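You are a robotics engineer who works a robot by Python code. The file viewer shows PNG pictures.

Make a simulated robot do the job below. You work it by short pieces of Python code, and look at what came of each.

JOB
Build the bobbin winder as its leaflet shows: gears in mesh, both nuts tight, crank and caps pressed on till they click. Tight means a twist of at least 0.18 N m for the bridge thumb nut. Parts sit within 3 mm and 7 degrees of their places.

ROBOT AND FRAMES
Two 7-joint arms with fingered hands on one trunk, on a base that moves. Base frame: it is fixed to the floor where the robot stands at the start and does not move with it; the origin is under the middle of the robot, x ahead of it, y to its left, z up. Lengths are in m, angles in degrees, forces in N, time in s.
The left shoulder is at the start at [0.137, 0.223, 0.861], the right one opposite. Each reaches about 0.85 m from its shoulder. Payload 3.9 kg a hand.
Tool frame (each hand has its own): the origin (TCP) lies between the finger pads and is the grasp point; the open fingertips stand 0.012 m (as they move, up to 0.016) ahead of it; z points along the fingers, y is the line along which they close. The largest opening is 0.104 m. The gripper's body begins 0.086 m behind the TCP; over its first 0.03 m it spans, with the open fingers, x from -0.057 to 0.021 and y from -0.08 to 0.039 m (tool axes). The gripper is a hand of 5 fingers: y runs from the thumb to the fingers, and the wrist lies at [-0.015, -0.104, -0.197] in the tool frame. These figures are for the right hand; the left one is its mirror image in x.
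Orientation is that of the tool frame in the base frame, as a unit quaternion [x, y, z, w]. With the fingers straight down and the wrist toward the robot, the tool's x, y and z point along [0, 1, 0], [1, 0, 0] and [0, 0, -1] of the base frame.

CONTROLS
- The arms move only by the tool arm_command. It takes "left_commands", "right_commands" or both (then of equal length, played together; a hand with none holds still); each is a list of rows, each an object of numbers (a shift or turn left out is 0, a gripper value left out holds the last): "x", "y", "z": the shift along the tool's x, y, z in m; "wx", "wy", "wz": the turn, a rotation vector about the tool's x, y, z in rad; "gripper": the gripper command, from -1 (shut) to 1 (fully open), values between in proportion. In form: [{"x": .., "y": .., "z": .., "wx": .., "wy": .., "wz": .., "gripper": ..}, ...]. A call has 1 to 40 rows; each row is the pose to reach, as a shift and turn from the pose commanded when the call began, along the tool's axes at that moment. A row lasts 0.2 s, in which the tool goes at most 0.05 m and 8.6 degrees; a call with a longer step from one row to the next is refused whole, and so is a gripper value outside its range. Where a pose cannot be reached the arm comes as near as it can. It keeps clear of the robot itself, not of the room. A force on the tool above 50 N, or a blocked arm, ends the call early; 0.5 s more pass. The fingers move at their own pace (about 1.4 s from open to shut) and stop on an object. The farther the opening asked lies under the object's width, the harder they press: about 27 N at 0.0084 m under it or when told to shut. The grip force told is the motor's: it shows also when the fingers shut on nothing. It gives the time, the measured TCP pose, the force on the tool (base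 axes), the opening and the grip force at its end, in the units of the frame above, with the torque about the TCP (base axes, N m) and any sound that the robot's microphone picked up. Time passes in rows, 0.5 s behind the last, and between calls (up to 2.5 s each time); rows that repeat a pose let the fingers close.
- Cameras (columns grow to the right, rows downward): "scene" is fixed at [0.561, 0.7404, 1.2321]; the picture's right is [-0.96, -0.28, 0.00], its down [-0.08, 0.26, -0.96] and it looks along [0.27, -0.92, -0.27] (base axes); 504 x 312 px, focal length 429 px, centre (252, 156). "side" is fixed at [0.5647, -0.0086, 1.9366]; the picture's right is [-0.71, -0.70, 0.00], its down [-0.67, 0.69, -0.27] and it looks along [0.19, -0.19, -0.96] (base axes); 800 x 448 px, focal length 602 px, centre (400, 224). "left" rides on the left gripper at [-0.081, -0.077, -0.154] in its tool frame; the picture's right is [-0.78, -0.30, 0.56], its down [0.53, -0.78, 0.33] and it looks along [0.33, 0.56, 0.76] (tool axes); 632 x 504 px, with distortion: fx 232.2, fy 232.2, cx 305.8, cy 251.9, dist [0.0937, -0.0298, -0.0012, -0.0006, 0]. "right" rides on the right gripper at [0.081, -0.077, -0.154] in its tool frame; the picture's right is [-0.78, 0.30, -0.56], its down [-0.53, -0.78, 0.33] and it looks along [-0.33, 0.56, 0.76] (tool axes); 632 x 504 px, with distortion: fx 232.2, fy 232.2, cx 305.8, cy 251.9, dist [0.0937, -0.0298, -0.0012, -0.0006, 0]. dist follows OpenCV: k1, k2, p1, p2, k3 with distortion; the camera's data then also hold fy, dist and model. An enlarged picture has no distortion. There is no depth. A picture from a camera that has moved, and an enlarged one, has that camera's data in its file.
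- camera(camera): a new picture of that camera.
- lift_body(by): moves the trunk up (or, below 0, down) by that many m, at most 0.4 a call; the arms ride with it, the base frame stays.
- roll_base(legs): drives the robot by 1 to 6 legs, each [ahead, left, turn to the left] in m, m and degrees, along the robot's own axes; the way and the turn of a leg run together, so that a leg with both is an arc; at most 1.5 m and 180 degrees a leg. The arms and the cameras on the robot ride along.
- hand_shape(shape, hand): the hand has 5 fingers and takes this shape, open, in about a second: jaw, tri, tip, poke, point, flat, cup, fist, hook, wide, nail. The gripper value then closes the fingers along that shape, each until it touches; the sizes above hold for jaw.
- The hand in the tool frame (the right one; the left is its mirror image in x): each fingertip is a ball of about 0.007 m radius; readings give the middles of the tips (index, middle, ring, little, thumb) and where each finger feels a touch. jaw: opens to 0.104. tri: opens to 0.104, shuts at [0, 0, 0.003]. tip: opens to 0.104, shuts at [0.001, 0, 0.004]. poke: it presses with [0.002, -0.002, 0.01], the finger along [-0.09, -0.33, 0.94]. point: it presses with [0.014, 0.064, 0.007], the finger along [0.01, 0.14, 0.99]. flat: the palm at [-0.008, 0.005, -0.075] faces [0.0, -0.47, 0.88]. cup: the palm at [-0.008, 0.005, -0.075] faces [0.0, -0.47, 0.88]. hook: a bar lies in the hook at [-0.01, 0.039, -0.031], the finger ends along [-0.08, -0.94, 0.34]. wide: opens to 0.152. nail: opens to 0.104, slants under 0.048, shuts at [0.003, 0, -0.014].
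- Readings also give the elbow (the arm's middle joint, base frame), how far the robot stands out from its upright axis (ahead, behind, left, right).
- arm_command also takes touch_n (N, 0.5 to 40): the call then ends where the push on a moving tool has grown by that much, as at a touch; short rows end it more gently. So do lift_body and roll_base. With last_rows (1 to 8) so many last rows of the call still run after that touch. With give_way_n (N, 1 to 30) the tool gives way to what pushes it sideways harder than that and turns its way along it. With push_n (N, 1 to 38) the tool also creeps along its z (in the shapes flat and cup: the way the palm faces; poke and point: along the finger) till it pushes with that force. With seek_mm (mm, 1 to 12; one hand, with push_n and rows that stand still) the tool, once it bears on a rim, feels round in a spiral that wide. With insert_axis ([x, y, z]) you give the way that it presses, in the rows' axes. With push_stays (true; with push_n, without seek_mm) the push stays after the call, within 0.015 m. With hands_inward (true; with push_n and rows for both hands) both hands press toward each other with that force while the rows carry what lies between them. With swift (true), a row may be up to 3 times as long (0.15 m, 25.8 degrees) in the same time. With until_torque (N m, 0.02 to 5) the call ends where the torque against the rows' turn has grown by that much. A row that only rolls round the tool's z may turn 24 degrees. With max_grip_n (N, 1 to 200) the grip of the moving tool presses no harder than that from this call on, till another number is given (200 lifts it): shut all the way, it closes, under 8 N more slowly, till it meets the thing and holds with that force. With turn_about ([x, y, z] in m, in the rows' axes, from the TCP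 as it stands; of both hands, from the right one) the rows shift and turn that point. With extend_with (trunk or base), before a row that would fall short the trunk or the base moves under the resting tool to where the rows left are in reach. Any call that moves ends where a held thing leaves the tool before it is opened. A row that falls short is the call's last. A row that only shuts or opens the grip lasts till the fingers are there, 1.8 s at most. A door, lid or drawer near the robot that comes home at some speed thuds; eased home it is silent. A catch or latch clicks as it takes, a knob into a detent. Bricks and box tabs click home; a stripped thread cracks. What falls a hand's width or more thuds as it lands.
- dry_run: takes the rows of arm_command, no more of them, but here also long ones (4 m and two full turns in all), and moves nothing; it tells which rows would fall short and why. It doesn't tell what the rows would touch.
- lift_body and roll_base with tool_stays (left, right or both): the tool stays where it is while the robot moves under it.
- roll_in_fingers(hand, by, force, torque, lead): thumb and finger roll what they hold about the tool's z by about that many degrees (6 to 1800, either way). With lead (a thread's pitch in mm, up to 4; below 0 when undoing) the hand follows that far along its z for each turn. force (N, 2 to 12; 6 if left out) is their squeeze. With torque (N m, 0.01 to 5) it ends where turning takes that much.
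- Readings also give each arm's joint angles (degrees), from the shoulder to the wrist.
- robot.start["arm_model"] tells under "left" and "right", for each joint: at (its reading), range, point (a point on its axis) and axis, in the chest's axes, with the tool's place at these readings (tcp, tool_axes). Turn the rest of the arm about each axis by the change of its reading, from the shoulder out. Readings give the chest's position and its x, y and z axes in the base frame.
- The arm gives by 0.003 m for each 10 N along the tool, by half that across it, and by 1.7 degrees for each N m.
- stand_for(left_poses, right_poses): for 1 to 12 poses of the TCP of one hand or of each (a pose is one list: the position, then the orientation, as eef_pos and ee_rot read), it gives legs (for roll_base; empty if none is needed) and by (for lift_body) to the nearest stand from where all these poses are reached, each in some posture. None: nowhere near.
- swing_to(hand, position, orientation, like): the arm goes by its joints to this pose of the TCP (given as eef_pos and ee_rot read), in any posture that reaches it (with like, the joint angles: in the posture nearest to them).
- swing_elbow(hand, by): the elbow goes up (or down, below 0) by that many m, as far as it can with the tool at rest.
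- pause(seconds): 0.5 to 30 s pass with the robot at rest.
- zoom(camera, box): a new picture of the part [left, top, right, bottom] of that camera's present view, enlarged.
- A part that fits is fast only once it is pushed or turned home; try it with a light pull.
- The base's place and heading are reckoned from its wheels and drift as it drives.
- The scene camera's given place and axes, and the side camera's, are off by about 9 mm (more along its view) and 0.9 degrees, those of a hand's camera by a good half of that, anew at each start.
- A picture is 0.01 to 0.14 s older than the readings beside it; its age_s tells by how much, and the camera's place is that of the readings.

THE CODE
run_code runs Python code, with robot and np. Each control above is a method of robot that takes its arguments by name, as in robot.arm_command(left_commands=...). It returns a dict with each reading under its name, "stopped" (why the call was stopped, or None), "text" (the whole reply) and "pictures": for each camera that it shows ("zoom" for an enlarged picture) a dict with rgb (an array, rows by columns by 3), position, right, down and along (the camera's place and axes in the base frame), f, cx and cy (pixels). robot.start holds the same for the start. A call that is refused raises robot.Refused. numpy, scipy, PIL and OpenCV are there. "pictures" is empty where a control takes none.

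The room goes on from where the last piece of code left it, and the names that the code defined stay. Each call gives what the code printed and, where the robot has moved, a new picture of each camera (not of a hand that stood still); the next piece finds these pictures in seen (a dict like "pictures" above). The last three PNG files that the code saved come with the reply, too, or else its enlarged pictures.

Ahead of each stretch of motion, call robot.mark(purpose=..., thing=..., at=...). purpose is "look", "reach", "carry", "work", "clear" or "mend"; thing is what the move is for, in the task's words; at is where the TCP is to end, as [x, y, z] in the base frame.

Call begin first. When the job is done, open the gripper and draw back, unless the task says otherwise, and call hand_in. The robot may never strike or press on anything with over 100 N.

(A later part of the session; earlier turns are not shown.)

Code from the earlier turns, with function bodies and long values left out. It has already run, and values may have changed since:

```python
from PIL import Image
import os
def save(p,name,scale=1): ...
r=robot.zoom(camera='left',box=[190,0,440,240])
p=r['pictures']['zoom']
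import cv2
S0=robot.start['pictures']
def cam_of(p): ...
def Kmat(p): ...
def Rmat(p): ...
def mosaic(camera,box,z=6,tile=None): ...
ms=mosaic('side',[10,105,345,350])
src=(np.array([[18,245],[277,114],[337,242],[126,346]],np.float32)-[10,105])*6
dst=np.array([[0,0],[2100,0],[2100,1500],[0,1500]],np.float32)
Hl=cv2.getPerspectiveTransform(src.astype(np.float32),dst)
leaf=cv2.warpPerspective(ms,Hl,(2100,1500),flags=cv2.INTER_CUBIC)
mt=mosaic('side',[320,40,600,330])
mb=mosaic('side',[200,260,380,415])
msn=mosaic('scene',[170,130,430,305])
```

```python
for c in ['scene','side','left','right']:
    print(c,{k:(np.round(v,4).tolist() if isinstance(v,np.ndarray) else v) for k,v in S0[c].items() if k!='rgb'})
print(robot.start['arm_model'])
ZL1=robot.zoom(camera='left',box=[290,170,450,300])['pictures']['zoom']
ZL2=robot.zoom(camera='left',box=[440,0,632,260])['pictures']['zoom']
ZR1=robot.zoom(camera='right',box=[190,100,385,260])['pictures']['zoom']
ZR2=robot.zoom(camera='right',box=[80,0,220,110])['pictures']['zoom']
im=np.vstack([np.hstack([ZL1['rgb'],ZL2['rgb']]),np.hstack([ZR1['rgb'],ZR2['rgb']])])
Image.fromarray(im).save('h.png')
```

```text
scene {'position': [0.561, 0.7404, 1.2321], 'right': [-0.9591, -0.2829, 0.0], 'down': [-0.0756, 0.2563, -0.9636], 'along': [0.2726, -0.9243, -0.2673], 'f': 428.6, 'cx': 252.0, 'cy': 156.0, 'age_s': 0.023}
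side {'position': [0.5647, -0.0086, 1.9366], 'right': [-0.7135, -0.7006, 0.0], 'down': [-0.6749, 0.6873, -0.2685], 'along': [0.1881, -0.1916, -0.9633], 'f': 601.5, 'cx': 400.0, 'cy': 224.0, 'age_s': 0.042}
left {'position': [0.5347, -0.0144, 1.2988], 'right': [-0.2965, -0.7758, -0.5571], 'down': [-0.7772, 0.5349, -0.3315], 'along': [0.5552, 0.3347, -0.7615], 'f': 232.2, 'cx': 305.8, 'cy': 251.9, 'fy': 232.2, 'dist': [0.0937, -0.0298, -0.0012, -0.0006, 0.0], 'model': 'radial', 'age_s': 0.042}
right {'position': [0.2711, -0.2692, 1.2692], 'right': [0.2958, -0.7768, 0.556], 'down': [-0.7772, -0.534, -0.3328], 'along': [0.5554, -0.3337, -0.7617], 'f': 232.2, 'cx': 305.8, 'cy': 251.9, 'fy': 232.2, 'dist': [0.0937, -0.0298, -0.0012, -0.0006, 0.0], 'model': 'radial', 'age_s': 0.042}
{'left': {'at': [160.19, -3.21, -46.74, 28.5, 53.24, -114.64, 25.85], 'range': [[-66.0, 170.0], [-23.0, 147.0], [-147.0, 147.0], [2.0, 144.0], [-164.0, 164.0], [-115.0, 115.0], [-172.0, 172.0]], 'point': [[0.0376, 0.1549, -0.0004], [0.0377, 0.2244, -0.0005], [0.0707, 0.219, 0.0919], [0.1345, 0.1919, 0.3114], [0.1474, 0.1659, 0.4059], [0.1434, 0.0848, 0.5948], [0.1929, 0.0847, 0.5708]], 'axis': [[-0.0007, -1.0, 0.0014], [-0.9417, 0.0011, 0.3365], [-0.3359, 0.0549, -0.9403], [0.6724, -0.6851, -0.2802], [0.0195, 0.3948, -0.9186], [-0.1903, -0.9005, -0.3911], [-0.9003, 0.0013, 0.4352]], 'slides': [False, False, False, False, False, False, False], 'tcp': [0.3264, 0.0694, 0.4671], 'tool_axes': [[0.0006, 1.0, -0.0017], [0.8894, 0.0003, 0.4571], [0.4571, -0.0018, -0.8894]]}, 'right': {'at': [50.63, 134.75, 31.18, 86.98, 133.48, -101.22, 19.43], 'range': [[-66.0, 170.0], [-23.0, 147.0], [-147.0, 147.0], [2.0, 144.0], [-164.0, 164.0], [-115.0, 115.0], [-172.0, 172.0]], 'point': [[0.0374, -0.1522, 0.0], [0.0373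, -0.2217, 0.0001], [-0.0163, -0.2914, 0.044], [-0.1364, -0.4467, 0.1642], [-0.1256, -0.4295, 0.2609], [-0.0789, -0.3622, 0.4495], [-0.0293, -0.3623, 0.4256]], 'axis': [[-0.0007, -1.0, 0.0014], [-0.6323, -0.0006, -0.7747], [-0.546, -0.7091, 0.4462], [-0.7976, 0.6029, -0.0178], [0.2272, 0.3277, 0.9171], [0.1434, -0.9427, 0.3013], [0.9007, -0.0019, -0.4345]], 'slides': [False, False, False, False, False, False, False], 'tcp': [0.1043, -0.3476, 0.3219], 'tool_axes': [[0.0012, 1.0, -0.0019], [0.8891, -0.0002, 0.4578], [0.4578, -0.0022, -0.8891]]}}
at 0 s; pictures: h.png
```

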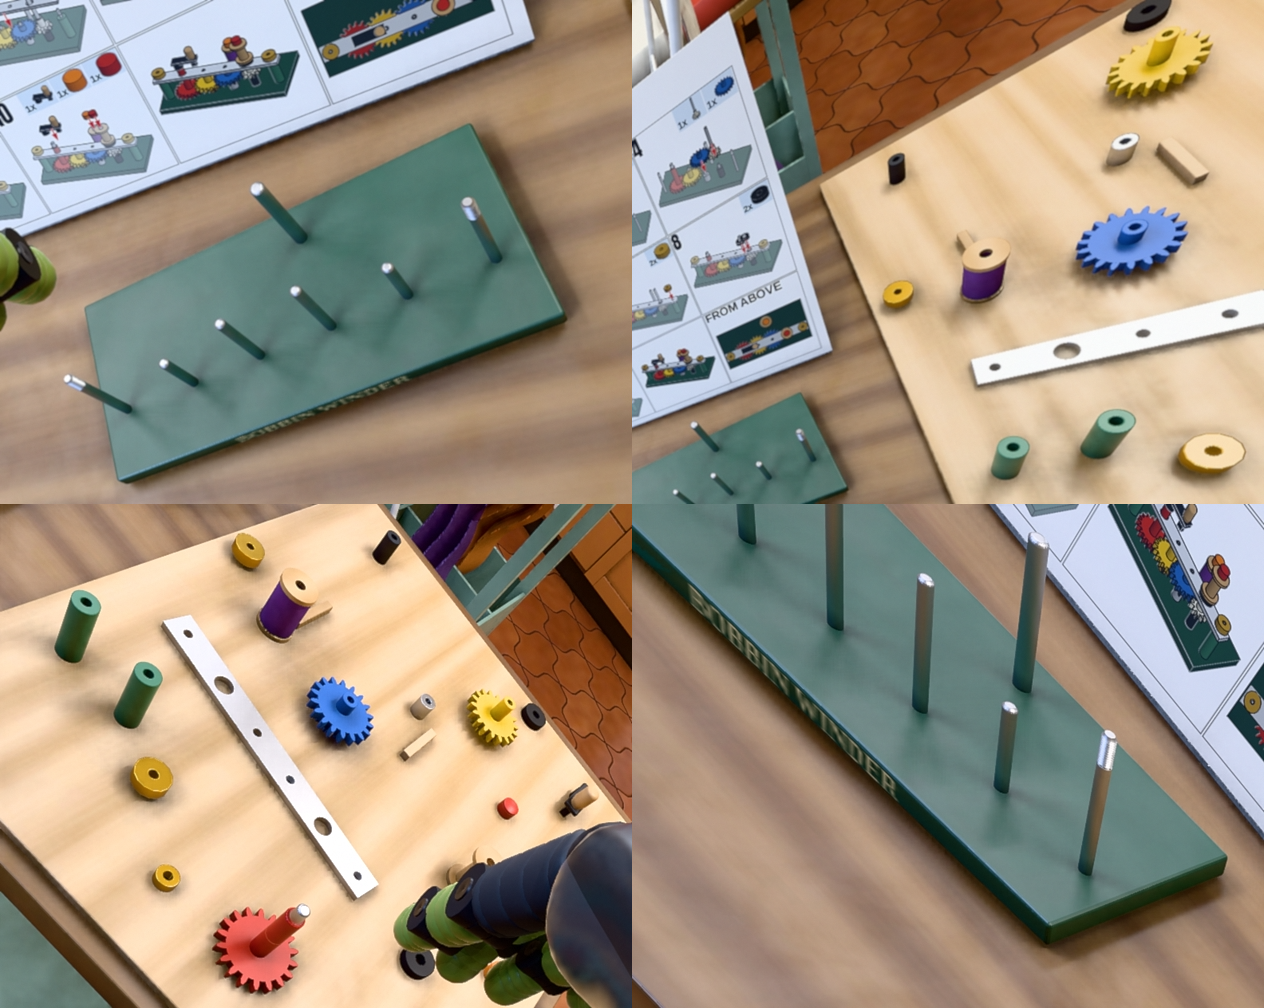

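```python
from scipy.spatial.transform import Rotation as Ro
from scipy.optimize import least_squares
np.set_printoptions(precision=4,suppress=True,linewidth=160)
def orth(R):
    U,_,V=np.linalg.svd(R); return U@V
OBS=[]  # (cam, frame id, name, dir in nominal cam frame, sigma rad)
FR={}   # frame id -> (cam, R(cam<-world), pos)
def add_frame(fid,cam,p): FR[fid]=(cam,orth(Rmat(p)),np.array(p['position'],float))
def wray(p,u,v):
    d=orth(Rmat(p)).T@np.array([(u-p['cx'])/p['f'],(v-p['cy'])/p['f'],1.]); return d/np.linalg.norm(d)
def add_obs(fid,p,pts,off=(0,0),z=1,o0=(0,0),sig=1.0):
    cam,R,t=FR[fid]
    for n,(u,v) in pts.items():
        d=wray(p,off[0]+(u-o0[0]+0.5)/z,off[1]+(v-o0[1]+0.5)/z)
        OBS.append((cam,fid,n,R@d,sig/(p['f']*z)))
for c in S0: add_frame(c+'0',c,S0[c])
add_obs('side0',S0['side'],dict(blk=(156,533),washA=(676,197),yel=(721,364),silv=(693,629),rcap=(996,459),wht=(1277,402),brA=(1319,632),bob=(1229,680),ocap=(1470,729),washB=(1414,955),blue=(746,914),spool=(468,972),nutA=(260,1022),b0=(545,1277),b1=(680,1227),b2=(806,1182),b3=(931,1137),b4=(1055,1092),b5=(1187,1044),red=(1401,1321),slA=(624,1548),slB=(789,1460),nutB=(948,1481),brB=(1176,1514)),off=(320,40),z=6)
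add_obs('side0',S0['side'],dict(P0=(191,729),P1=(352,635),P2=(466,543),P3=(592,454),P4=(723,374),P5=(844,269),P6=(474,283)),off=(200,260),z=6)
add_obs('scene0',S0['scene'],dict(washA=(453,197),yel=(544,175),silv=(612,259),rcap=(719,209),wht=(863,63),bob=(931,184),ocap=(1068,215),washB=(1135,268),blue=(755,290),spool=(614,297),nutA=(483,402),b0=(774,443),b1=(839,413),b2=(896,386),b3=(950,361),b4=(1001,337),b5=(1053,313),red=(1302,220),slA=(964,411),slB=(1024,368),nutB=(1123,426),brB=(1270,416),P0=(325,697),P1=(409,718),P2=(477,608),P3=(539,555),P4=(596,553),P5=(652,428),P6=(373,493)),off=(170,130),z=6)
add_obs('left0',ZL1,dict(P0=(69,379),P1=(164,362),P2=(220,323),P3=(295,289),P4=(387,266),P5=(467,201),P6=(257,187)))
add_obs('left0',ZL2,dict(blk=(896,157),nutA=(898,291),spool=(986,253),blue=(1134,227),silv=(1128,141),yel=(1168,33),b0=(995,367),b1=(1067,351),b2=(1143,333),b3=(1230,314),slA=(1013,447),slB=(1117,420),nutB=(1213,451)),o0=(632,0))
add_obs('right0',ZR1,dict(slA=(86,602),slB=(149,674),nutB=(153,774),brB=(168,876),red=(304,910),nutA=(250,548),spool=(300,585),blk=(394,535),blue=(349,703),silv=(428,701),yel=(509,703),b0=(188,633),b1=(224,685),b2=(257,732),b3=(290,779),b4=(323,826),b5=(357,876)),o0=(0,504))
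add_obs('right0',ZR2,dict(P3=(926,577),P4=(1010,704),P5=(1109,734),P6=(1038,537)),o0=(632,504))
CAMS=['scene','side','left','right']
CAL={c:np.zeros(6) for c in CAMS}
def tri(rays):
    A=np.zeros((3,3));b=np.zeros(3)
    for o,d in rays:
        M=np.eye(3)-np.outer(d,d);A+=M;b+=M@o
    return np.linalg.solve(A,b)
def ba():
    names=sorted({o[2] for o in OBS if sum(q[2]==o[2] for q in OBS)>1})
    ob=[o for o in OBS if o[2] in names]
    X0=np.array([tri([(FR[o[1]][2],FR[o[1]][1].T@o[3]) for o in ob if o[2]==n]) for n in names])
    def res(x):
        C={c:x[6*i:6*i+6] for i,c in enumerate(CAMS)}; X=x[24:].reshape(-1,3); r=[]
        RC={c:Ro.from_rotvec(C[c][3:]).as_matrix() for c in CAMS}
        for cam,fid,n,d,s in ob:
            _,R,t=FR[fid]; q=RC[cam].T@(R@(X[names.index(n)]-t)-C[cam][:3]); q/=np.linalg.norm(q)
            r+=list((q-d)/s)
        for c in CAMS:
            k=1 if c in('scene','side') else .55
            r+=list(C[c][:3]/(0.006*k))+list(C[c][3:]/(np.radians(.55)*k))
        return np.array(r)
    s=least_squares(res,np.r_[np.zeros(24),X0.ravel()],loss='soft_l1',x_scale=1e-3)
    r=res(s.x)[:3*len(ob)].reshape(-1,3); e=np.linalg.norm(r,axis=1)
    print('rms',np.sqrt((e**2).mean()),[(ob[i][1],ob[i][2],round(e[i],1)) for i in np.argsort(-e)[:6]])
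    for i,c in enumerate(CAMS): CAL[c]=s.x[6*i:6*i+6]; print(c,CAL[c][:3]*1000,np.degrees(CAL[c][3:]))
    return dict(zip(names,s.x[24:].reshape(-1,3)))
PT=ba()
for n in PT: print(n,PT[n])
```

```text
rms 0.49162020013711766 [('right0', 'blue', np.float64(2.8)), ('left0', 'silv', np.float64(1.2)), ('left0', 'P0', np.float64(1.1)), ('scene0', 'P0', np.float64(1.0)), ('right0', 'nutA', np.float64(1.0)), ('left0', 'P5', np.float64(0.7))]
scene [-1.5286  2.5002  1.9146] [ 0.293  -0.3896  0.304 ]
side [-2.4323 -5.5194  1.0574] [0.2449 0.0116 0.1055]
left [-0.3135 -1.1219 -3.4113] [ 0.0663  0.0061 -0.1687]
right [-4.4967  0.7651 -0.2487] [-0.058  -0.6078 -0.0172]
P0 [0.7821 0.1678 0.9168]
P1 [0.7744 0.1236 0.8898]
P2 [0.7671 0.0824 0.9055]
P3 [0.7601 0.0409 0.9053]
P4 [ 0.7527 -0.0003  0.8893]
P5 [ 0.7449 -0.0447  0.9162]
P6 [0.817  0.0311 0.9153]
b0 [ 0.7325 -0.2049  0.8512]
b1 [ 0.7135 -0.2457  0.8508]
b2 [ 0.6955 -0.2835  0.8509]
b3 [ 0.6776 -0.3214  0.8507]
b4 [ 0.6597 -0.3594  0.8505]
b5 [ 0.6405 -0.4002  0.8501]
blk [ 0.9883 -0.2894  0.8739]
blue [ 0.7649 -0.3281  0.8727]
bob [ 0.7081 -0.4879  0.8822]
brB [ 0.5446 -0.2855  0.8523]
nutA [ 0.8519 -0.2003  0.8579]
nutB [ 0.6005 -0.2434  0.8578]
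ocap [ 0.6451 -0.541   0.8561]
rcap [ 0.8175 -0.5051  0.8559]
red [ 0.5367 -0.3575  0.9149]
silv [ 0.8454 -0.3899  0.8618]
slA [ 0.6537 -0.1559  0.8908]
slB [ 0.6371 -0.2085  0.8908]
spool [ 0.8094 -0.2498  0.8909]
washA [ 0.9601 -0.5033  0.8519]
washB [ 0.6084 -0.4718  0.8524]
wht [ 0.7522 -0.5472  0.9272]
yel [ 0.8975 -0.4563  0.8814]
at 0 s; pictures: none, as the robot has not moved
```

```python
def calcam(cam,pbase):
    R=orth(Rmat(pbase)); t=np.array(pbase['position'],float)
    D=Ro.from_rotvec(CAL[cam][3:]).as_matrix()
    return R,t,D,t+R.T@CAL[cam][:3]
class View:
    # calibrated pinhole view; p is a zoom/plain picture, pbase the unzoomed picture at the same time
    def __init__(s,cam,p,pbase,off=(0,0),z=1,img=None):
        s.cam,s.p,s.pb,s.off,s.z=cam,p,pbase,off,z; s.img=p['rgb'] if img is None else img; s.upd()
    def upd(s):
        R,t,D,o=calcam(s.cam,s.pb); s.o=o; s.R=orth(Rmat(s.p))@R.T@D.T@R
        s.f=s.p['f']*s.z; s.c=np.array([(s.p['cx']-s.off[0])*s.z-.5,(s.p['cy']-s.off[1])*s.z-.5])
    def proj(s,X):
        q=(np.asarray(X,float)-s.o)@s.R.T; return q[...,:2]/q[...,2:]*s.f+s.c
    def ray(s,u,v):
        d=s.R.T@np.array([(u-s.c[0])/s.f,(v-s.c[1])/s.f,1]); return d/np.linalg.norm(d)
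    def onz(s,u,v,z):
        d=s.ray(u,v); return s.o+d*(z-s.o[2])/d[2]
    def zat(s,u,v,xy,r=0):
        d=s.ray(u,v); h=np.linalg.norm(np.asarray(xy[:2])-s.o[:2])-r; return s.o[2]+d[2]*h/np.linalg.norm(d[:2])
    def mm(s,X): return 1000*((np.asarray(X)-s.o)@s.R[2])/s.f
VS=View('scene',S0['scene'],S0['scene'],(170,130),6,msn); VT=View('side',S0['side'],S0['side'],(320,40),6,mt); VB=View('side',S0['side'],S0['side'],(200,260),6,mb)
for n,u,v,r in [('P0',330,924,.003),('P1',411,846,.003),('P2',478,780,.003),('P3',539,719,.003),('P4',596,664,.003),('P5',650,611,.003),('P6',376,683,.004),('slA',960,535,.009),('slB',1019,488,.009),('brB',1269,440,.008),('washB',1134,292,.014),('spool',613,413,.015),('bob',929,267,.015),('ocap',1068,241,.009),('rcap',719,235,.009),('nutB',1122,459,.013),('nutA',482,435,.013)]:
    print(n,'bottom',round(VS.zat(u,v,PT[n],r),4),'top',round(PT[n][2],4))
for n,w in dict(blk=48,washA=82,silv=49,rcap=57,brA=50,brB=54,bob=102,ocap=60,washB=92,spool=104,nutA=82,nutB=86,slA=61,yel=42,blue=45,red=44).items():
    X=PT.get(n,PT['bob']); print(n,'dia',round(w*VT.mm(X),1),'mm/px',round(VT.mm(X),3))
# corners
for nm,a,b in [('plate c0',VB.ray(64,544),VS.ray(53,882)),('c1',VB.ray(764,61),VS.ray(467,550)),('c2',VB.ray(983,377),VS.ray(775,613)),('c3',VB.ray(275,880),VS.ray(436,990))]:
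    print(nm,tri([(VB.o,a),(VS.o,b)]))
Vs=View('side',S0['side'],S0['side']); Vc=View('scene',S0['scene'],S0['scene'])
for uv in [(304,125),(502,29),(651,255),(437,370)]: print('tray',Vs.onz(*uv,.844))
for uv in [(501,20),(661,256),(350,420),(283,124)]: print('table',Vs.onz(*uv,.838))
for nm,a,b in [('leaf tl',(18,245),(1,123)),('tr',(277,114),(190,97)),('br',(337,242),(242,214)),('bl',(126,346),(78,305))]:
    print(nm,tri([(Vs.o,Vs.ray(*a)),(Vc.o,Vc.ray(*b))]))
Image.fromarray(np.vstack([leaf[100:560,570:2060],leaf[1020:1470,570:2060]])).save('l2.png')
```

```text
P0 bottom 0.852 top 0.9168
P1 bottom 0.8517 top 0.8898
P2 bottom 0.8516 top 0.9055
P3 bottom 0.8516 top 0.9053
P4 bottom 0.8516 top 0.8893
P5 bottom 0.8512 top 0.9162
P6 bottom 0.8517 top 0.9153
slA bottom 0.8457 top 0.8908
slB bottom 0.8451 top 0.8908
brB bottom 0.845 top 0.8523
washB bottom 0.8448 top 0.8524
spool bottom 0.8451 top 0.8909
bob bottom 0.8441 top 0.8822
ocap bottom 0.845 top 0.8561
rcap bottom 0.8448 top 0.8559
nutB bottom 0.849 top 0.8578
nutA bottom 0.8487 top 0.8579
blk dia 15.4 mm/px 0.321
washA dia 27.6 mm/px 0.336
silv dia 15.8 mm/px 0.322
rcap dia 18.7 mm/px 0.328
brA dia 15.7 mm/px 0.314
brB dia 16.3 mm/px 0.303
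bob dia 32.1 mm/px 0.314
ocap dia 19.2 mm/px 0.321
washB dia 29.1 mm/px 0.316
spool dia 31.7 mm/px 0.304
nutA dia 25.6 mm/px 0.313
nutB dia 26.0 mm/px 0.302
slA dia 17.8 mm/px 0.291
yel dia 13.6 mm/px 0.323
blue dia 14.0 mm/px 0.311
red dia 12.7 mm/px 0.289
plate c0 [0.8625 0.1706 0.8509]
c1 [ 0.8194 -0.0743  0.8505]
c2 [ 0.7034 -0.0536  0.8503]
c3 [0.7461 0.1901 0.8507]
tray [ 1.0642 -0.2447  0.844 ]
tray [ 0.9288 -0.6815  0.844 ]
tray [ 0.41   -0.5158  0.844 ]
tray [ 0.5517 -0.0861  0.844 ]
table [ 0.9466 -0.6999  0.838 ]
table [ 0.3946 -0.5301  0.838 ]
table [0.6016 0.0807 0.838 ]
table [ 1.0984 -0.2182  0.838 ]
leaf tl [1.1098 0.2291 1.1039]
tr [ 0.9894 -0.174   1.1005]
br [ 0.8468 -0.1243  0.8435]
bl [0.979  0.2731 0.8421]
at 0 s; pictures: l2.png
```

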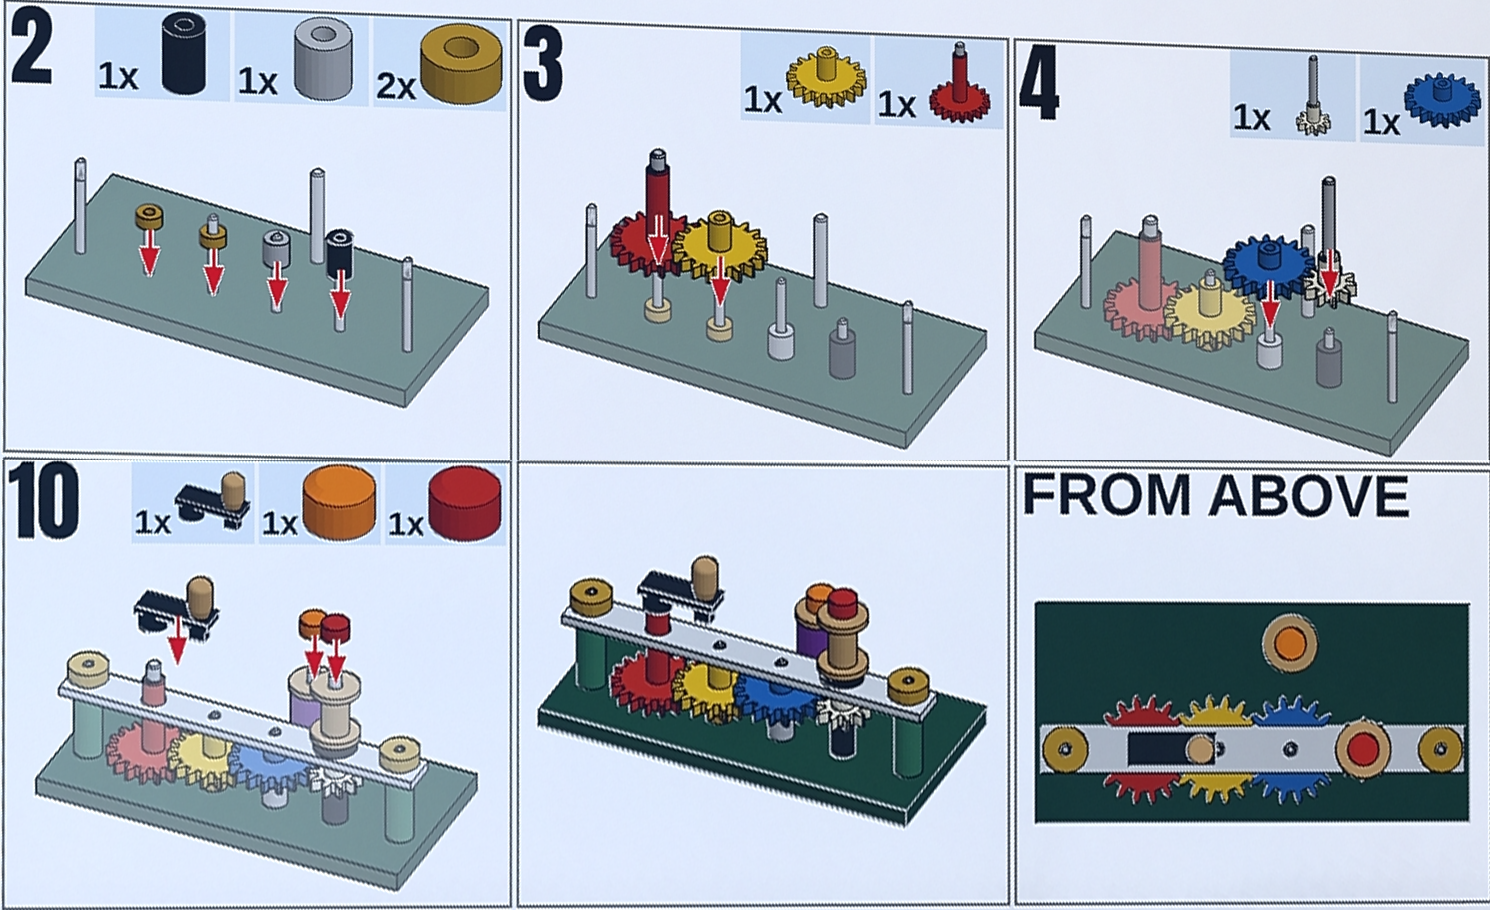

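```python
def Rdown(th):
    a=np.radians(th); y=np.array([np.cos(a),np.sin(a),0]); z=np.array([0,0,-1.]); return np.c_[np.cross(y,z),y,z]
def pose(p,th): return [float(v) for v in list(p)+list(Ro.from_matrix(Rdown(th)).as_quat())]
PT['crank']=VT.onz(955,140,.8615); PT['knob']=VT.onz(1012,175,.885); PT['brA']=VT.onz(1319,632,.8523); print(PT['crank'],PT['knob'],PT['brA'])
L=[pose([*PT['blk'][:2],.86],-10),pose([*PT['washA'][:2],.85],-20),pose([*PT['crank'][:2],.85],-25),pose([*PT['red'][:2],.88],-20),pose([*PT['brB'][:2],.85],-20),pose([*PT['ocap'][:2],.85],-25),pose([*PT['P0'][:2],.9],-10),pose([*PT['P0'][:2],.98],-10),pose([*PT['P6'][:2],.87],-10),pose([*PT['P4'][:2],1.0],-10)]
r=robot.stand_for(right_poses=L); print(r['text'])
def look(cam,X,z=6,base=None):
    pb=robot.camera(camera=cam)['pictures'][cam] if base is None else base
    H,W=pb['rgb'].shape[:2]
    R,t,D,o=calcam(cam,pb); q=D.T@R@(np.asarray(X,float)-o)
    K=Kmat(pb); uv=cv2.projectPoints(q.reshape(1,3),np.zeros(3),np.zeros(3),K,np.array(pb.get('dist',[0]*5),float))[0].ravel()
    w,h=W/z,H/z; l=float(np.clip(uv[0]-w/2,0,W-w)); tp=float(np.clip(uv[1]-h/2,0,H-h))
    p=robot.zoom(camera=cam,box=[l,tp,l+w,tp+h])['pictures']['zoom']
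    return View(cam,p,pb)
def crop(V,X,half=.03,size=300):
    c=V.proj(X); s=size/(2*half*1000/V.mm(X))
    M=np.array([[s,0,size/2-s*c[0]],[0,s,size/2-s*c[1]]]); return cv2.warpAffine(V.img,M,(size,size),flags=cv2.INTER_CUBIC),M
ims=[]
for cam,X,h in [('scene',PT['nutB'],.022),('scene',PT['red'],.02),('scene',PT['crank']+[-.01,0,0],.035),('scene',PT['P0']-[0,0,.008],.015),('right',PT['nutB'],.022),('right',PT['red'],.02),('side',PT['red'],.015),('side',PT['crank']+[-.01,0,0],.035),('scene',PT['blue']-[0,0,.012],.036),('scene',PT['yel']-[0,0,.018],.036),('scene',PT['wht']-[0,0,.04],.048),('right',PT['P5']-[0,0,.008],.015)]:
    ims.append(crop(look(cam,X),X,h)[0])
Image.fromarray(np.vstack([np.hstack(ims[i:i+4]) for i in (0,4,8)])).save('d.png')
```

```text
[ 0.9045 -0.5798  0.8615] [ 0.8752 -0.5709  0.885 ] [ 0.702  -0.5344  0.8523]
legs: [[0.3, 0.075, 0.0], [0.0, 0.0, 15.0]]
by: 0.0
at 0 s; pictures: scene, side, d.png
```

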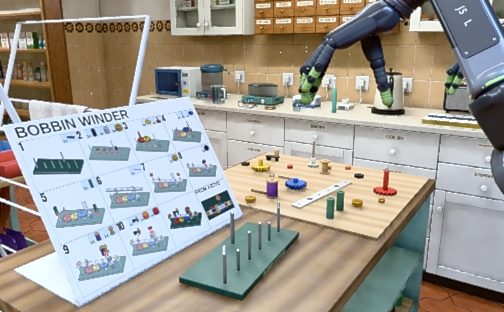

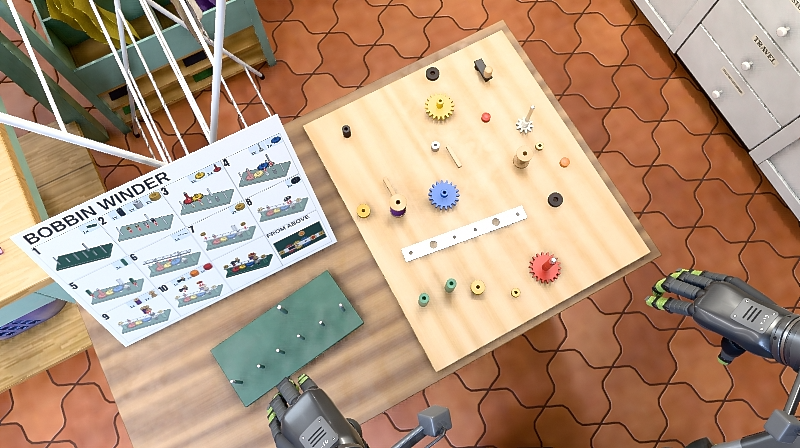

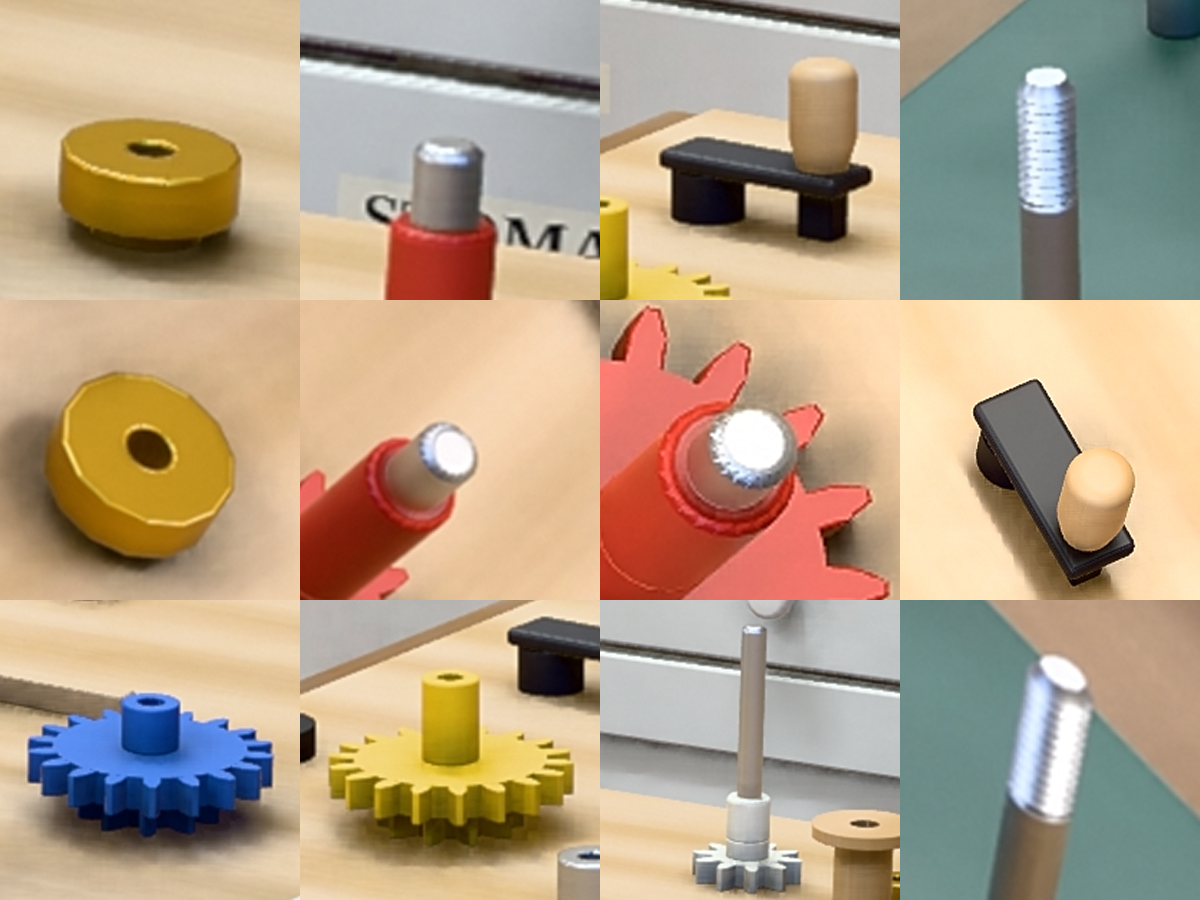

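```python
def undist_ray(cam,pb,u,v):
    R,t,D,o=calcam(cam,pb)
    q=cv2.undistortPoints(np.array([[[u,v]]],float),Kmat(pb),np.array(pb['dist'],float)).ravel()
    d=R.T@D@np.r_[q,1]; return o,d/np.linalg.norm(d)
def plan_view(cam,z,x0=-.3,x1=.8,y0=-.6,y1=.5,n=550):
    pb=S0[cam]; R,t,D,o=calcam(cam,pb)
    ys,xs=np.meshgrid(np.linspace(y1,y0,n),np.linspace(x1,x0,n)); X=np.stack([xs,ys,np.full_like(xs,z)],-1).reshape(-1,3)
    q=(X-o)@(D.T@R).T; uv=cv2.projectPoints(q,np.zeros(3),np.zeros(3),Kmat(pb),np.array(pb['dist'],float))[0].reshape(n,n,2).astype(np.float32)
    bad=((q[:,2]<=0)|(np.linalg.norm(q[:,:2],axis=1)/q[:,2]>1.8)).reshape(n,n); uv[bad]=-10
    im=cv2.remap(pb['rgb'],uv[...,0],uv[...,1],cv2.INTER_LINEAR).copy()
    c=(int((y1)/(y1-y0)*n),int(x1/(x1-x0)*n))
    for rr in (.1,.2,.3,.4): cv2.circle(im,c,int(rr/(x1-x0)*n),(255,255,0),1)
    return im
Image.fromarray(np.hstack([plan_view('left',.25),plan_view('right',.25)])).save('d.png')
AM=robot.start['arm_model']
def fk(side,q):
    m=AM[side]; R=np.eye(3); t=np.zeros(3); P=[];A=[]
    for i in range(7):
        a=np.array(m['axis'][i]); a/=np.linalg.norm(a); p=np.array(m['point'][i])
        P.append(R@p+t); A.append(R@a)
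        Ri=Ro.from_rotvec(a*np.radians(q[i]-m['at'][i])).as_matrix()
        t=R@(p-Ri@p)+t; R=R@Ri
    return R@np.array(m['tcp'])+t, R@orth(np.array(m['tool_axes']).T), np.array(P), np.array(A)
st=robot.start
Cp=np.array(st['chest position']); CR=np.array(st['chest axes']).T
for s in ('left','right'):
    p,R,P,A=fk(s,st[s+'_joint angles']); print(Cp+CR@p, Cp+CR@P[1],Cp+CR@P[3],Cp+CR@P[5]); print(CR@R)
for h in (0.86,1.0,1.2,1.5,1.7):
    print(h,robot.stand_for(right_poses=[pose([1.2,-.22,h],0)])['text'])
```

```text
[0.6084 0.0669 1.1463] [0.1381 0.2223 0.8617] [0.3665 0.1895 1.0952] [0.5035 0.0821 1.3433]
[[-0.001   1.      0.0023]
 [ 1.      0.001  -0.0013]
 [-0.0013  0.0023 -1.    ]]
[ 0.3445 -0.3498  1.1174] [ 0.138  -0.2238  0.8617] [ 0.0583 -0.4489  1.0868] [ 0.2397 -0.3645  1.3145]
[[-0.0005  1.      0.0017]
 [ 1.      0.0005 -0.0018]
 [-0.0018  0.0017 -1.    ]]
0.86 legs: [[1.2, -0.825, 0.0], [0.0, 0.0, 90.0]]
by: 0.0
1.0 legs: None
by: None
1.2 legs: None
by: None
1.5 legs: None
by: None
1.7 legs: None
by: None
at 0 s; pictures: scene, side, d.png
```

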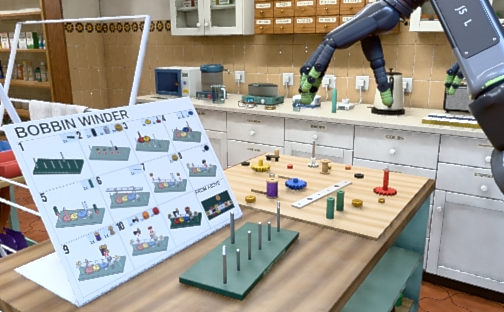

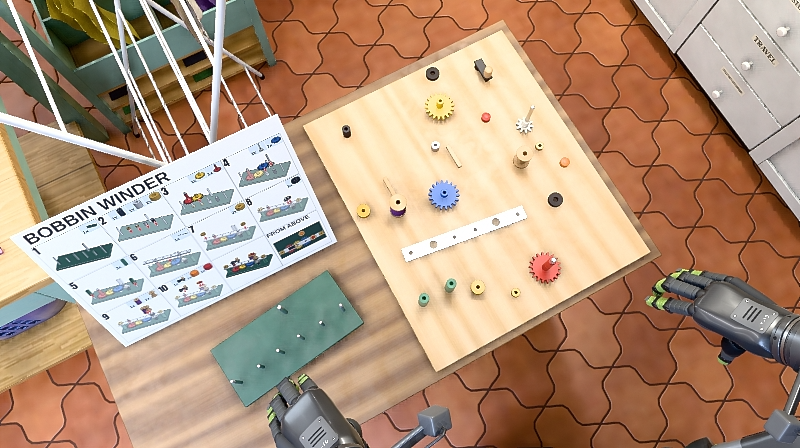

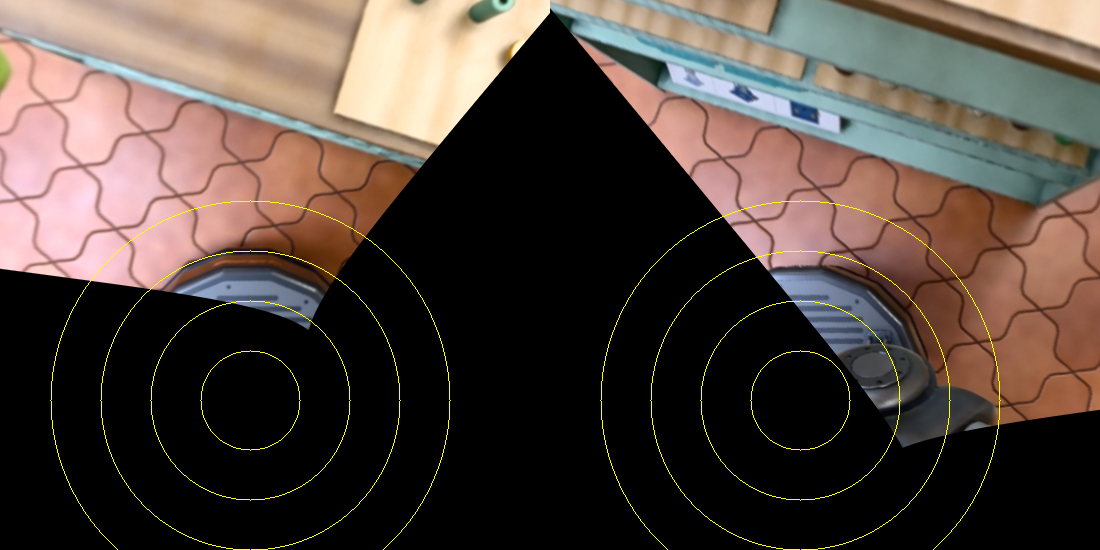

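```python
robot.mark(purpose='reach',thing='brass spacer',at=[0.545,-0.286,0.85])
r=robot.lift_body(by=0.28,tool_stays='both'); print(r['text']); ST=r
```

```text
time: 4.6
left_eef_pos: [0.61, 0.0666, 1.1423]
left_ee_rot: [0.707, 0.707, 0.0, -0.002]
left_force: [1.0, 0.4, -0.2]
left_torque: [0.0, -0.01, 0.0]
left_gripper_width: 0.1031
left_gripper_force: 0.0
left_shape: jaw
left_fingertips: [[-0.0061, 0.0583, 0.0027], [0.0106, 0.0595, 0.0039], [0.0285, 0.0604, 0.0005], [0.0432, 0.0565, -0.0191], [0.0001, -0.0582, 0.0017]]
left_joint angles: [91.6, 15.2, -59.8, 73.6, 50.6, -95.3, 46.8]
left_elbow: [0.3362, 0.2924, 1.1981]
right_eef_pos: [0.346, -0.3513, 1.1142]
right_ee_rot: [0.707, 0.707, 0.001, -0.001]
right_force: [-0.1, -0.2, -0.9]
right_torque: [-0.03, -0.01, 0.02]
right_gripper_width: 0.1038
right_gripper_force: 0.0
right_shape: jaw
right_fingertips: [[0.0058, 0.0573, 0.0032], [-0.0119, 0.0583, 0.0038], [-0.0278, 0.0587, -0.0004], [-0.0436, 0.0572, -0.0189], [-0.0001, -0.0594, 0.002]]
right_joint angles: [28.3, 107.8, -7.1, 132.5, 91.5, -65.1, 42.6]
right_elbow: [-0.0097, -0.5376, 1.2832]
trunk travel left (down, up): [-0.305, 0.086]
robot x, y, heading: [0.0011, 0.0037, -0.2]
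stands out: [0.686, 0.366, 0.37, 0.615]
chest position: [-0.0203, -0.0025, 1.1891]
chest axes: [[0.9995, 0.0001, -0.0304], [0.0, 1.0, 0.0015], [0.0304, -0.0015, 0.9995]]
at 5 s; pictures: scene, side
```

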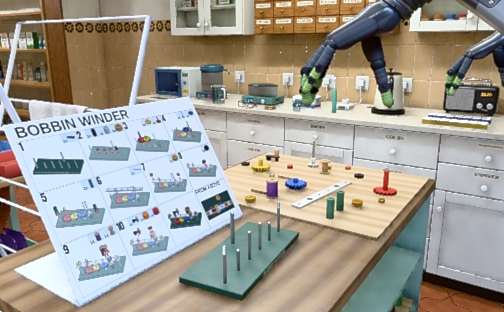

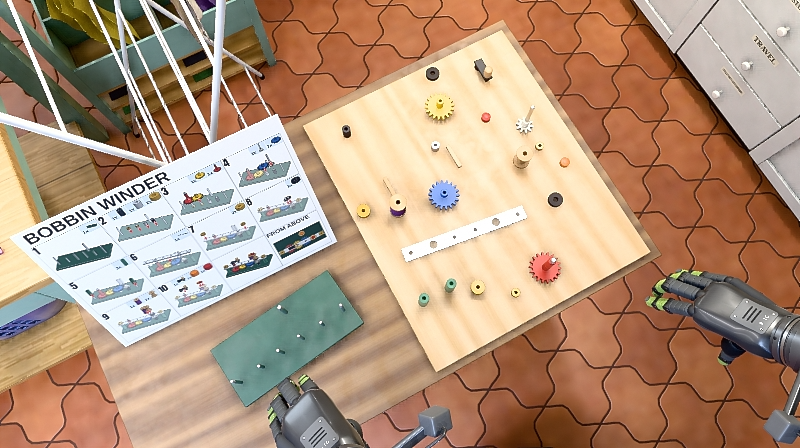

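```python
def skew(a): return np.array([[0,-a[2],a[1]],[a[2],0,-a[0]],[-a[1],a[0],0]])
_M={s:(np.array([np.array(a)/np.linalg.norm(a) for a in AM[s]['axis']]),np.array(AM[s]['point']),np.array(AM[s]['at']),np.array(AM[s]['tcp']),orth(np.array(AM[s]['tool_axes']).T),np.array(AM[s]['range'])) for s in AM}
_K={s:[skew(a) for a in _M[s][0]] for s in AM}
def fk(side,q):
    ax,pt,at,tcp,TA,_=_M[side]; R=np.eye(3); t=np.zeros(3); P=[];A=[]
    for i in range(7):
        P.append(R@pt[i]+t); A.append(R@ax[i]); a=np.radians(q[i]-at[i]); K=_K[side][i]
        Ri=np.eye(3)+np.sin(a)*K+(1-np.cos(a))*K@K
        t=R@(pt[i]-Ri@pt[i])+t; R=R@Ri
    return R@tcp+t,R@TA,np.array(P),np.array(A)
def ik(side,p,R,q0,it=60):
    rg=_M[side][5]; q=np.array(q0,float); mid=rg.mean(1); half=(rg[:,1]-rg[:,0])/2
    for k in range(it):
        pp,RR,P,A=fk(side,q); e=np.r_[p-pp,.2*Ro.from_matrix(R@RR.T).as_rotvec()]
        J=np.vstack([np.cross(A,pp-P).T,.2*A.T]); Ji=J.T@np.linalg.inv(J@J.T+1e-4*np.eye(6))
        g=-((q-mid)/half)**5*.15*(k<it-12)
        dq=Ji@e+(np.eye(7)-Ji@J)@g; dq*=min(1,.25/max(1e-9,np.abs(dq).max()))
        q=np.clip(q+np.degrees(dq),rg[:,0]+1,rg[:,1]-1)
    pp,RR,P,A=fk(side,q); return q,np.linalg.norm(np.r_[p-pp,.2*Ro.from_matrix(R@RR.T).as_rotvec()]),P
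Cp=np.array(ST['chest position']); CR=np.array(ST['chest axes']).T
def chest_at(bx,by,h):
    Rz=Ro.from_euler('z',h,degrees=True).as_matrix(); return np.array([bx,by,0])+Rz@Cp,Rz@CR
def reach(side,c,p,th,q0):
    q,e,P=ik(side,c[1].T@(np.array(p)-c[0]),c[1].T@Rdown(th),q0,30); return q,e,c[0]+c[1]@P[3]
q0=[40,60,-10,90,60,-60,30]
TG=[('blk',.86,-10),('washA',.845,-20),('crank',.85,-25),('yel',.87,-20),('red',.88,-10),('red',1.0,-10),('brB',.845,-10),('P0',.9,-10),('P0',.98,-10),('P6',.87,-10)]
for h,t in [(5,.12),(15,.12),(15,.06),(25,.12),(25,.06),(25,0),(35,.06),(35,0)]:
    n=-.34; bx=.947*(n+.543)+.32*t; by=-.32*(n+.543)+.947*t; c=chest_at(bx,by,h)
    print('stand',round(bx,3),round(by,3),h)
    out=[]
    for nme,z,th in TG:
        q,e,el=reach('right',c,[*PT[nme][:2],z],th,q0); rg=_M['right'][5]; mg=np.minimum(q-rg[:,0],rg[:,1]-q)
        out.append(f"{nme}:e{e*1000:.0f} j4={q[3]:.0f} m{mg.min():.0f}@{mg.argmin()+1}")
    print('  ',' | '.join(out))
```

```text
stand 0.231 0.049 5
   blk:e9 j4=16 m14@4 | washA:e48 j4=4 m2@4 | crank:e38 j4=4 m2@4 | yel:e0 j4=43 m41@4 | red:e0 j4=137 m7@4 | red:e0 j4=142 m2@4 | brB:e0 j4=141 m3@4 | P0:e0 j4=69 m17@2 | P0:e0 j4=71 m15@6 | P6:e0 j4=81 m27@6
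stand 0.231 0.049 15
   blk:e0 j4=41 m39@4 | washA:e23 j4=4 m2@4 | crank:e17 j4=3 m1@4 | yel:e0 j4=57 m55@4 | red:e0 j4=140 m4@4 | red:e12 j4=143 m1@4 | brB:e13 j4=143 m1@4 | P0:e0 j4=80 m15@6 | P0:e0 j4=83 m9@6 | P6:e0 j4=92 m22@6
stand 0.211 -0.008 15
   blk:e0 j4=34 m32@4 | washA:e13 j4=4 m2@4 | crank:e0 j4=17 m15@4 | yel:e0 j4=60 m53@6 | red:e19 j4=143 m1@4 | red:e49 j4=143 m1@4 | brB:e30 j4=143 m1@4 | P0:e0 j4=62 m19@2 | P0:e0 j4=65 m15@6 | P6:e0 j4=79 m24@6
stand 0.231 0.049 25
   blk:e0 j4=56 m54@4 | washA:e0 j4=7 m5@4 | crank:e0 j4=18 m16@4 | yel:e0 j4=66 m64@4 | red:e0 j4=141 m3@4 | red:e14 j4=143 m1@4 | brB:e28 j4=143 m1@4 | P0:e0 j4=91 m9@6 | P0:e0 j4=93 m3@6 | P6:e0 j4=101 m19@6
stand 0.211 -0.008 25
   blk:e0 j4=53 m51@4 | washA:e0 j4=29 m27@4 | crank:e0 j4=38 m36@4 | yel:e0 j4=70 m58@6 | red:e33 j4=143 m1@4 | red:e60 j4=143 m1@4 | brB:e60 j4=143 m1@4 | P0:e0 j4=75 m14@6 | P0:e0 j4=77 m8@6 | P6:e0 j4=90 m19@6
stand 0.192 -0.065 25
   blk:e0 j4=46 m44@4 | washA:e0 j4=34 m32@4 | crank:e0 j4=46 m44@4 | yel:e0 j4=71 m53@6 | red:e70 j4=143 m1@4 | red:e95 j4=143 m1@4 | brB:e62 j4=143 m1@4 | P0:e0 j4=54 m20@2 | P0:e0 j4=58 m16@6 | P6:e0 j4=77 m22@6
stand 0.211 -0.008 35
   blk:e0 j4=64 m56@6 | washA:e0 j4=42 m40@4 | crank:e0 j4=45 m43@4 | yel:e0 j4=76 m47@1 | red:e29 j4=143 m1@4 | red:e56 j4=143 m1@4 | brB:e73 j4=143 m1@4 | P0:e0 j4=86 m9@6 | P0:e0 j4=89 m2@6 | P6:e0 j4=100 m16@6
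stand 0.192 -0.065 35
   blk:e0 j4=60 m53@6 | washA:e0 j4=47 m45@4 | crank:e0 j4=54 m52@4 | yel:e0 j4=78 m51@1 | red:e82 j4=143 m1@4 | red:e102 j4=143 m1@4 | brB:e95 j4=143 m1@4 | P0:e0 j4=69 m15@6 | P0:e0 j4=72 m8@6 | P6:e0 j4=88 m18@6
at 5 s; pictures: none, as the robot has not moved
```

```python
robot.mark(purpose='reach',thing='brass spacer',at=[0.545,-0.286,0.85])
r=robot.roll_base(legs=[[0.228,0.04,10.0]]); print(r['text']); ST=r
```

```text
time: 6.9
left_eef_pos: [0.811, 0.2362, 1.1411]
left_ee_rot: [0.64, 0.768, 0.0, -0.002]
left_force: [-0.1, 0.6, 0.5]
left_torque: [-0.03, -0.03, 0.02]
left_gripper_width: 0.1034
left_gripper_force: 0.1
left_shape: jaw
left_fingertips: [[-0.0061, 0.0583, 0.0027], [0.0106, 0.0595, 0.0039], [0.0285, 0.0604, 0.0005], [0.0432, 0.0565, -0.0191], [0.0001, -0.0582, 0.0017]]
left_joint angles: [91.7, 15.2, -59.7, 73.5, 50.6, -95.3, 46.7]
left_elbow: [0.5021, 0.4109, 1.196]
right_eef_pos: [0.6266, -0.2207, 1.1148]
right_ee_rot: [0.641, 0.768, -0.001, -0.002]
right_force: [0.6, -0.2, 0.7]
right_torque: [0.0, 0.0, 0.0]
right_gripper_width: 0.1036
right_gripper_force: 0.1
right_shape: jaw
right_fingertips: [[0.0058, 0.0573, 0.0032], [-0.0119, 0.0583, 0.0038], [-0.0278, 0.0587, -0.0004], [-0.0436, 0.0572, -0.0189], [-0.0001, -0.0594, 0.002]]
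right_joint angles: [28.2, 107.9, -6.9, 132.4, 91.6, -65.2, 42.6]
right_elbow: [0.3115, -0.4675, 1.2852]
trunk travel left (down, up): [-0.303, 0.088]
robot x, y, heading: [0.2211, 0.0602, 10.4]
stands out: [0.687, 0.365, 0.37, 0.615]
chest position: [0.2046, 0.0558, 1.1885]
chest axes: [[0.983, 0.1808, -0.0315], [-0.1809, 0.9835, 0.0012], [0.0312, 0.0045, 0.9995]]
at 7 s; pictures: scene, right, left, side
```

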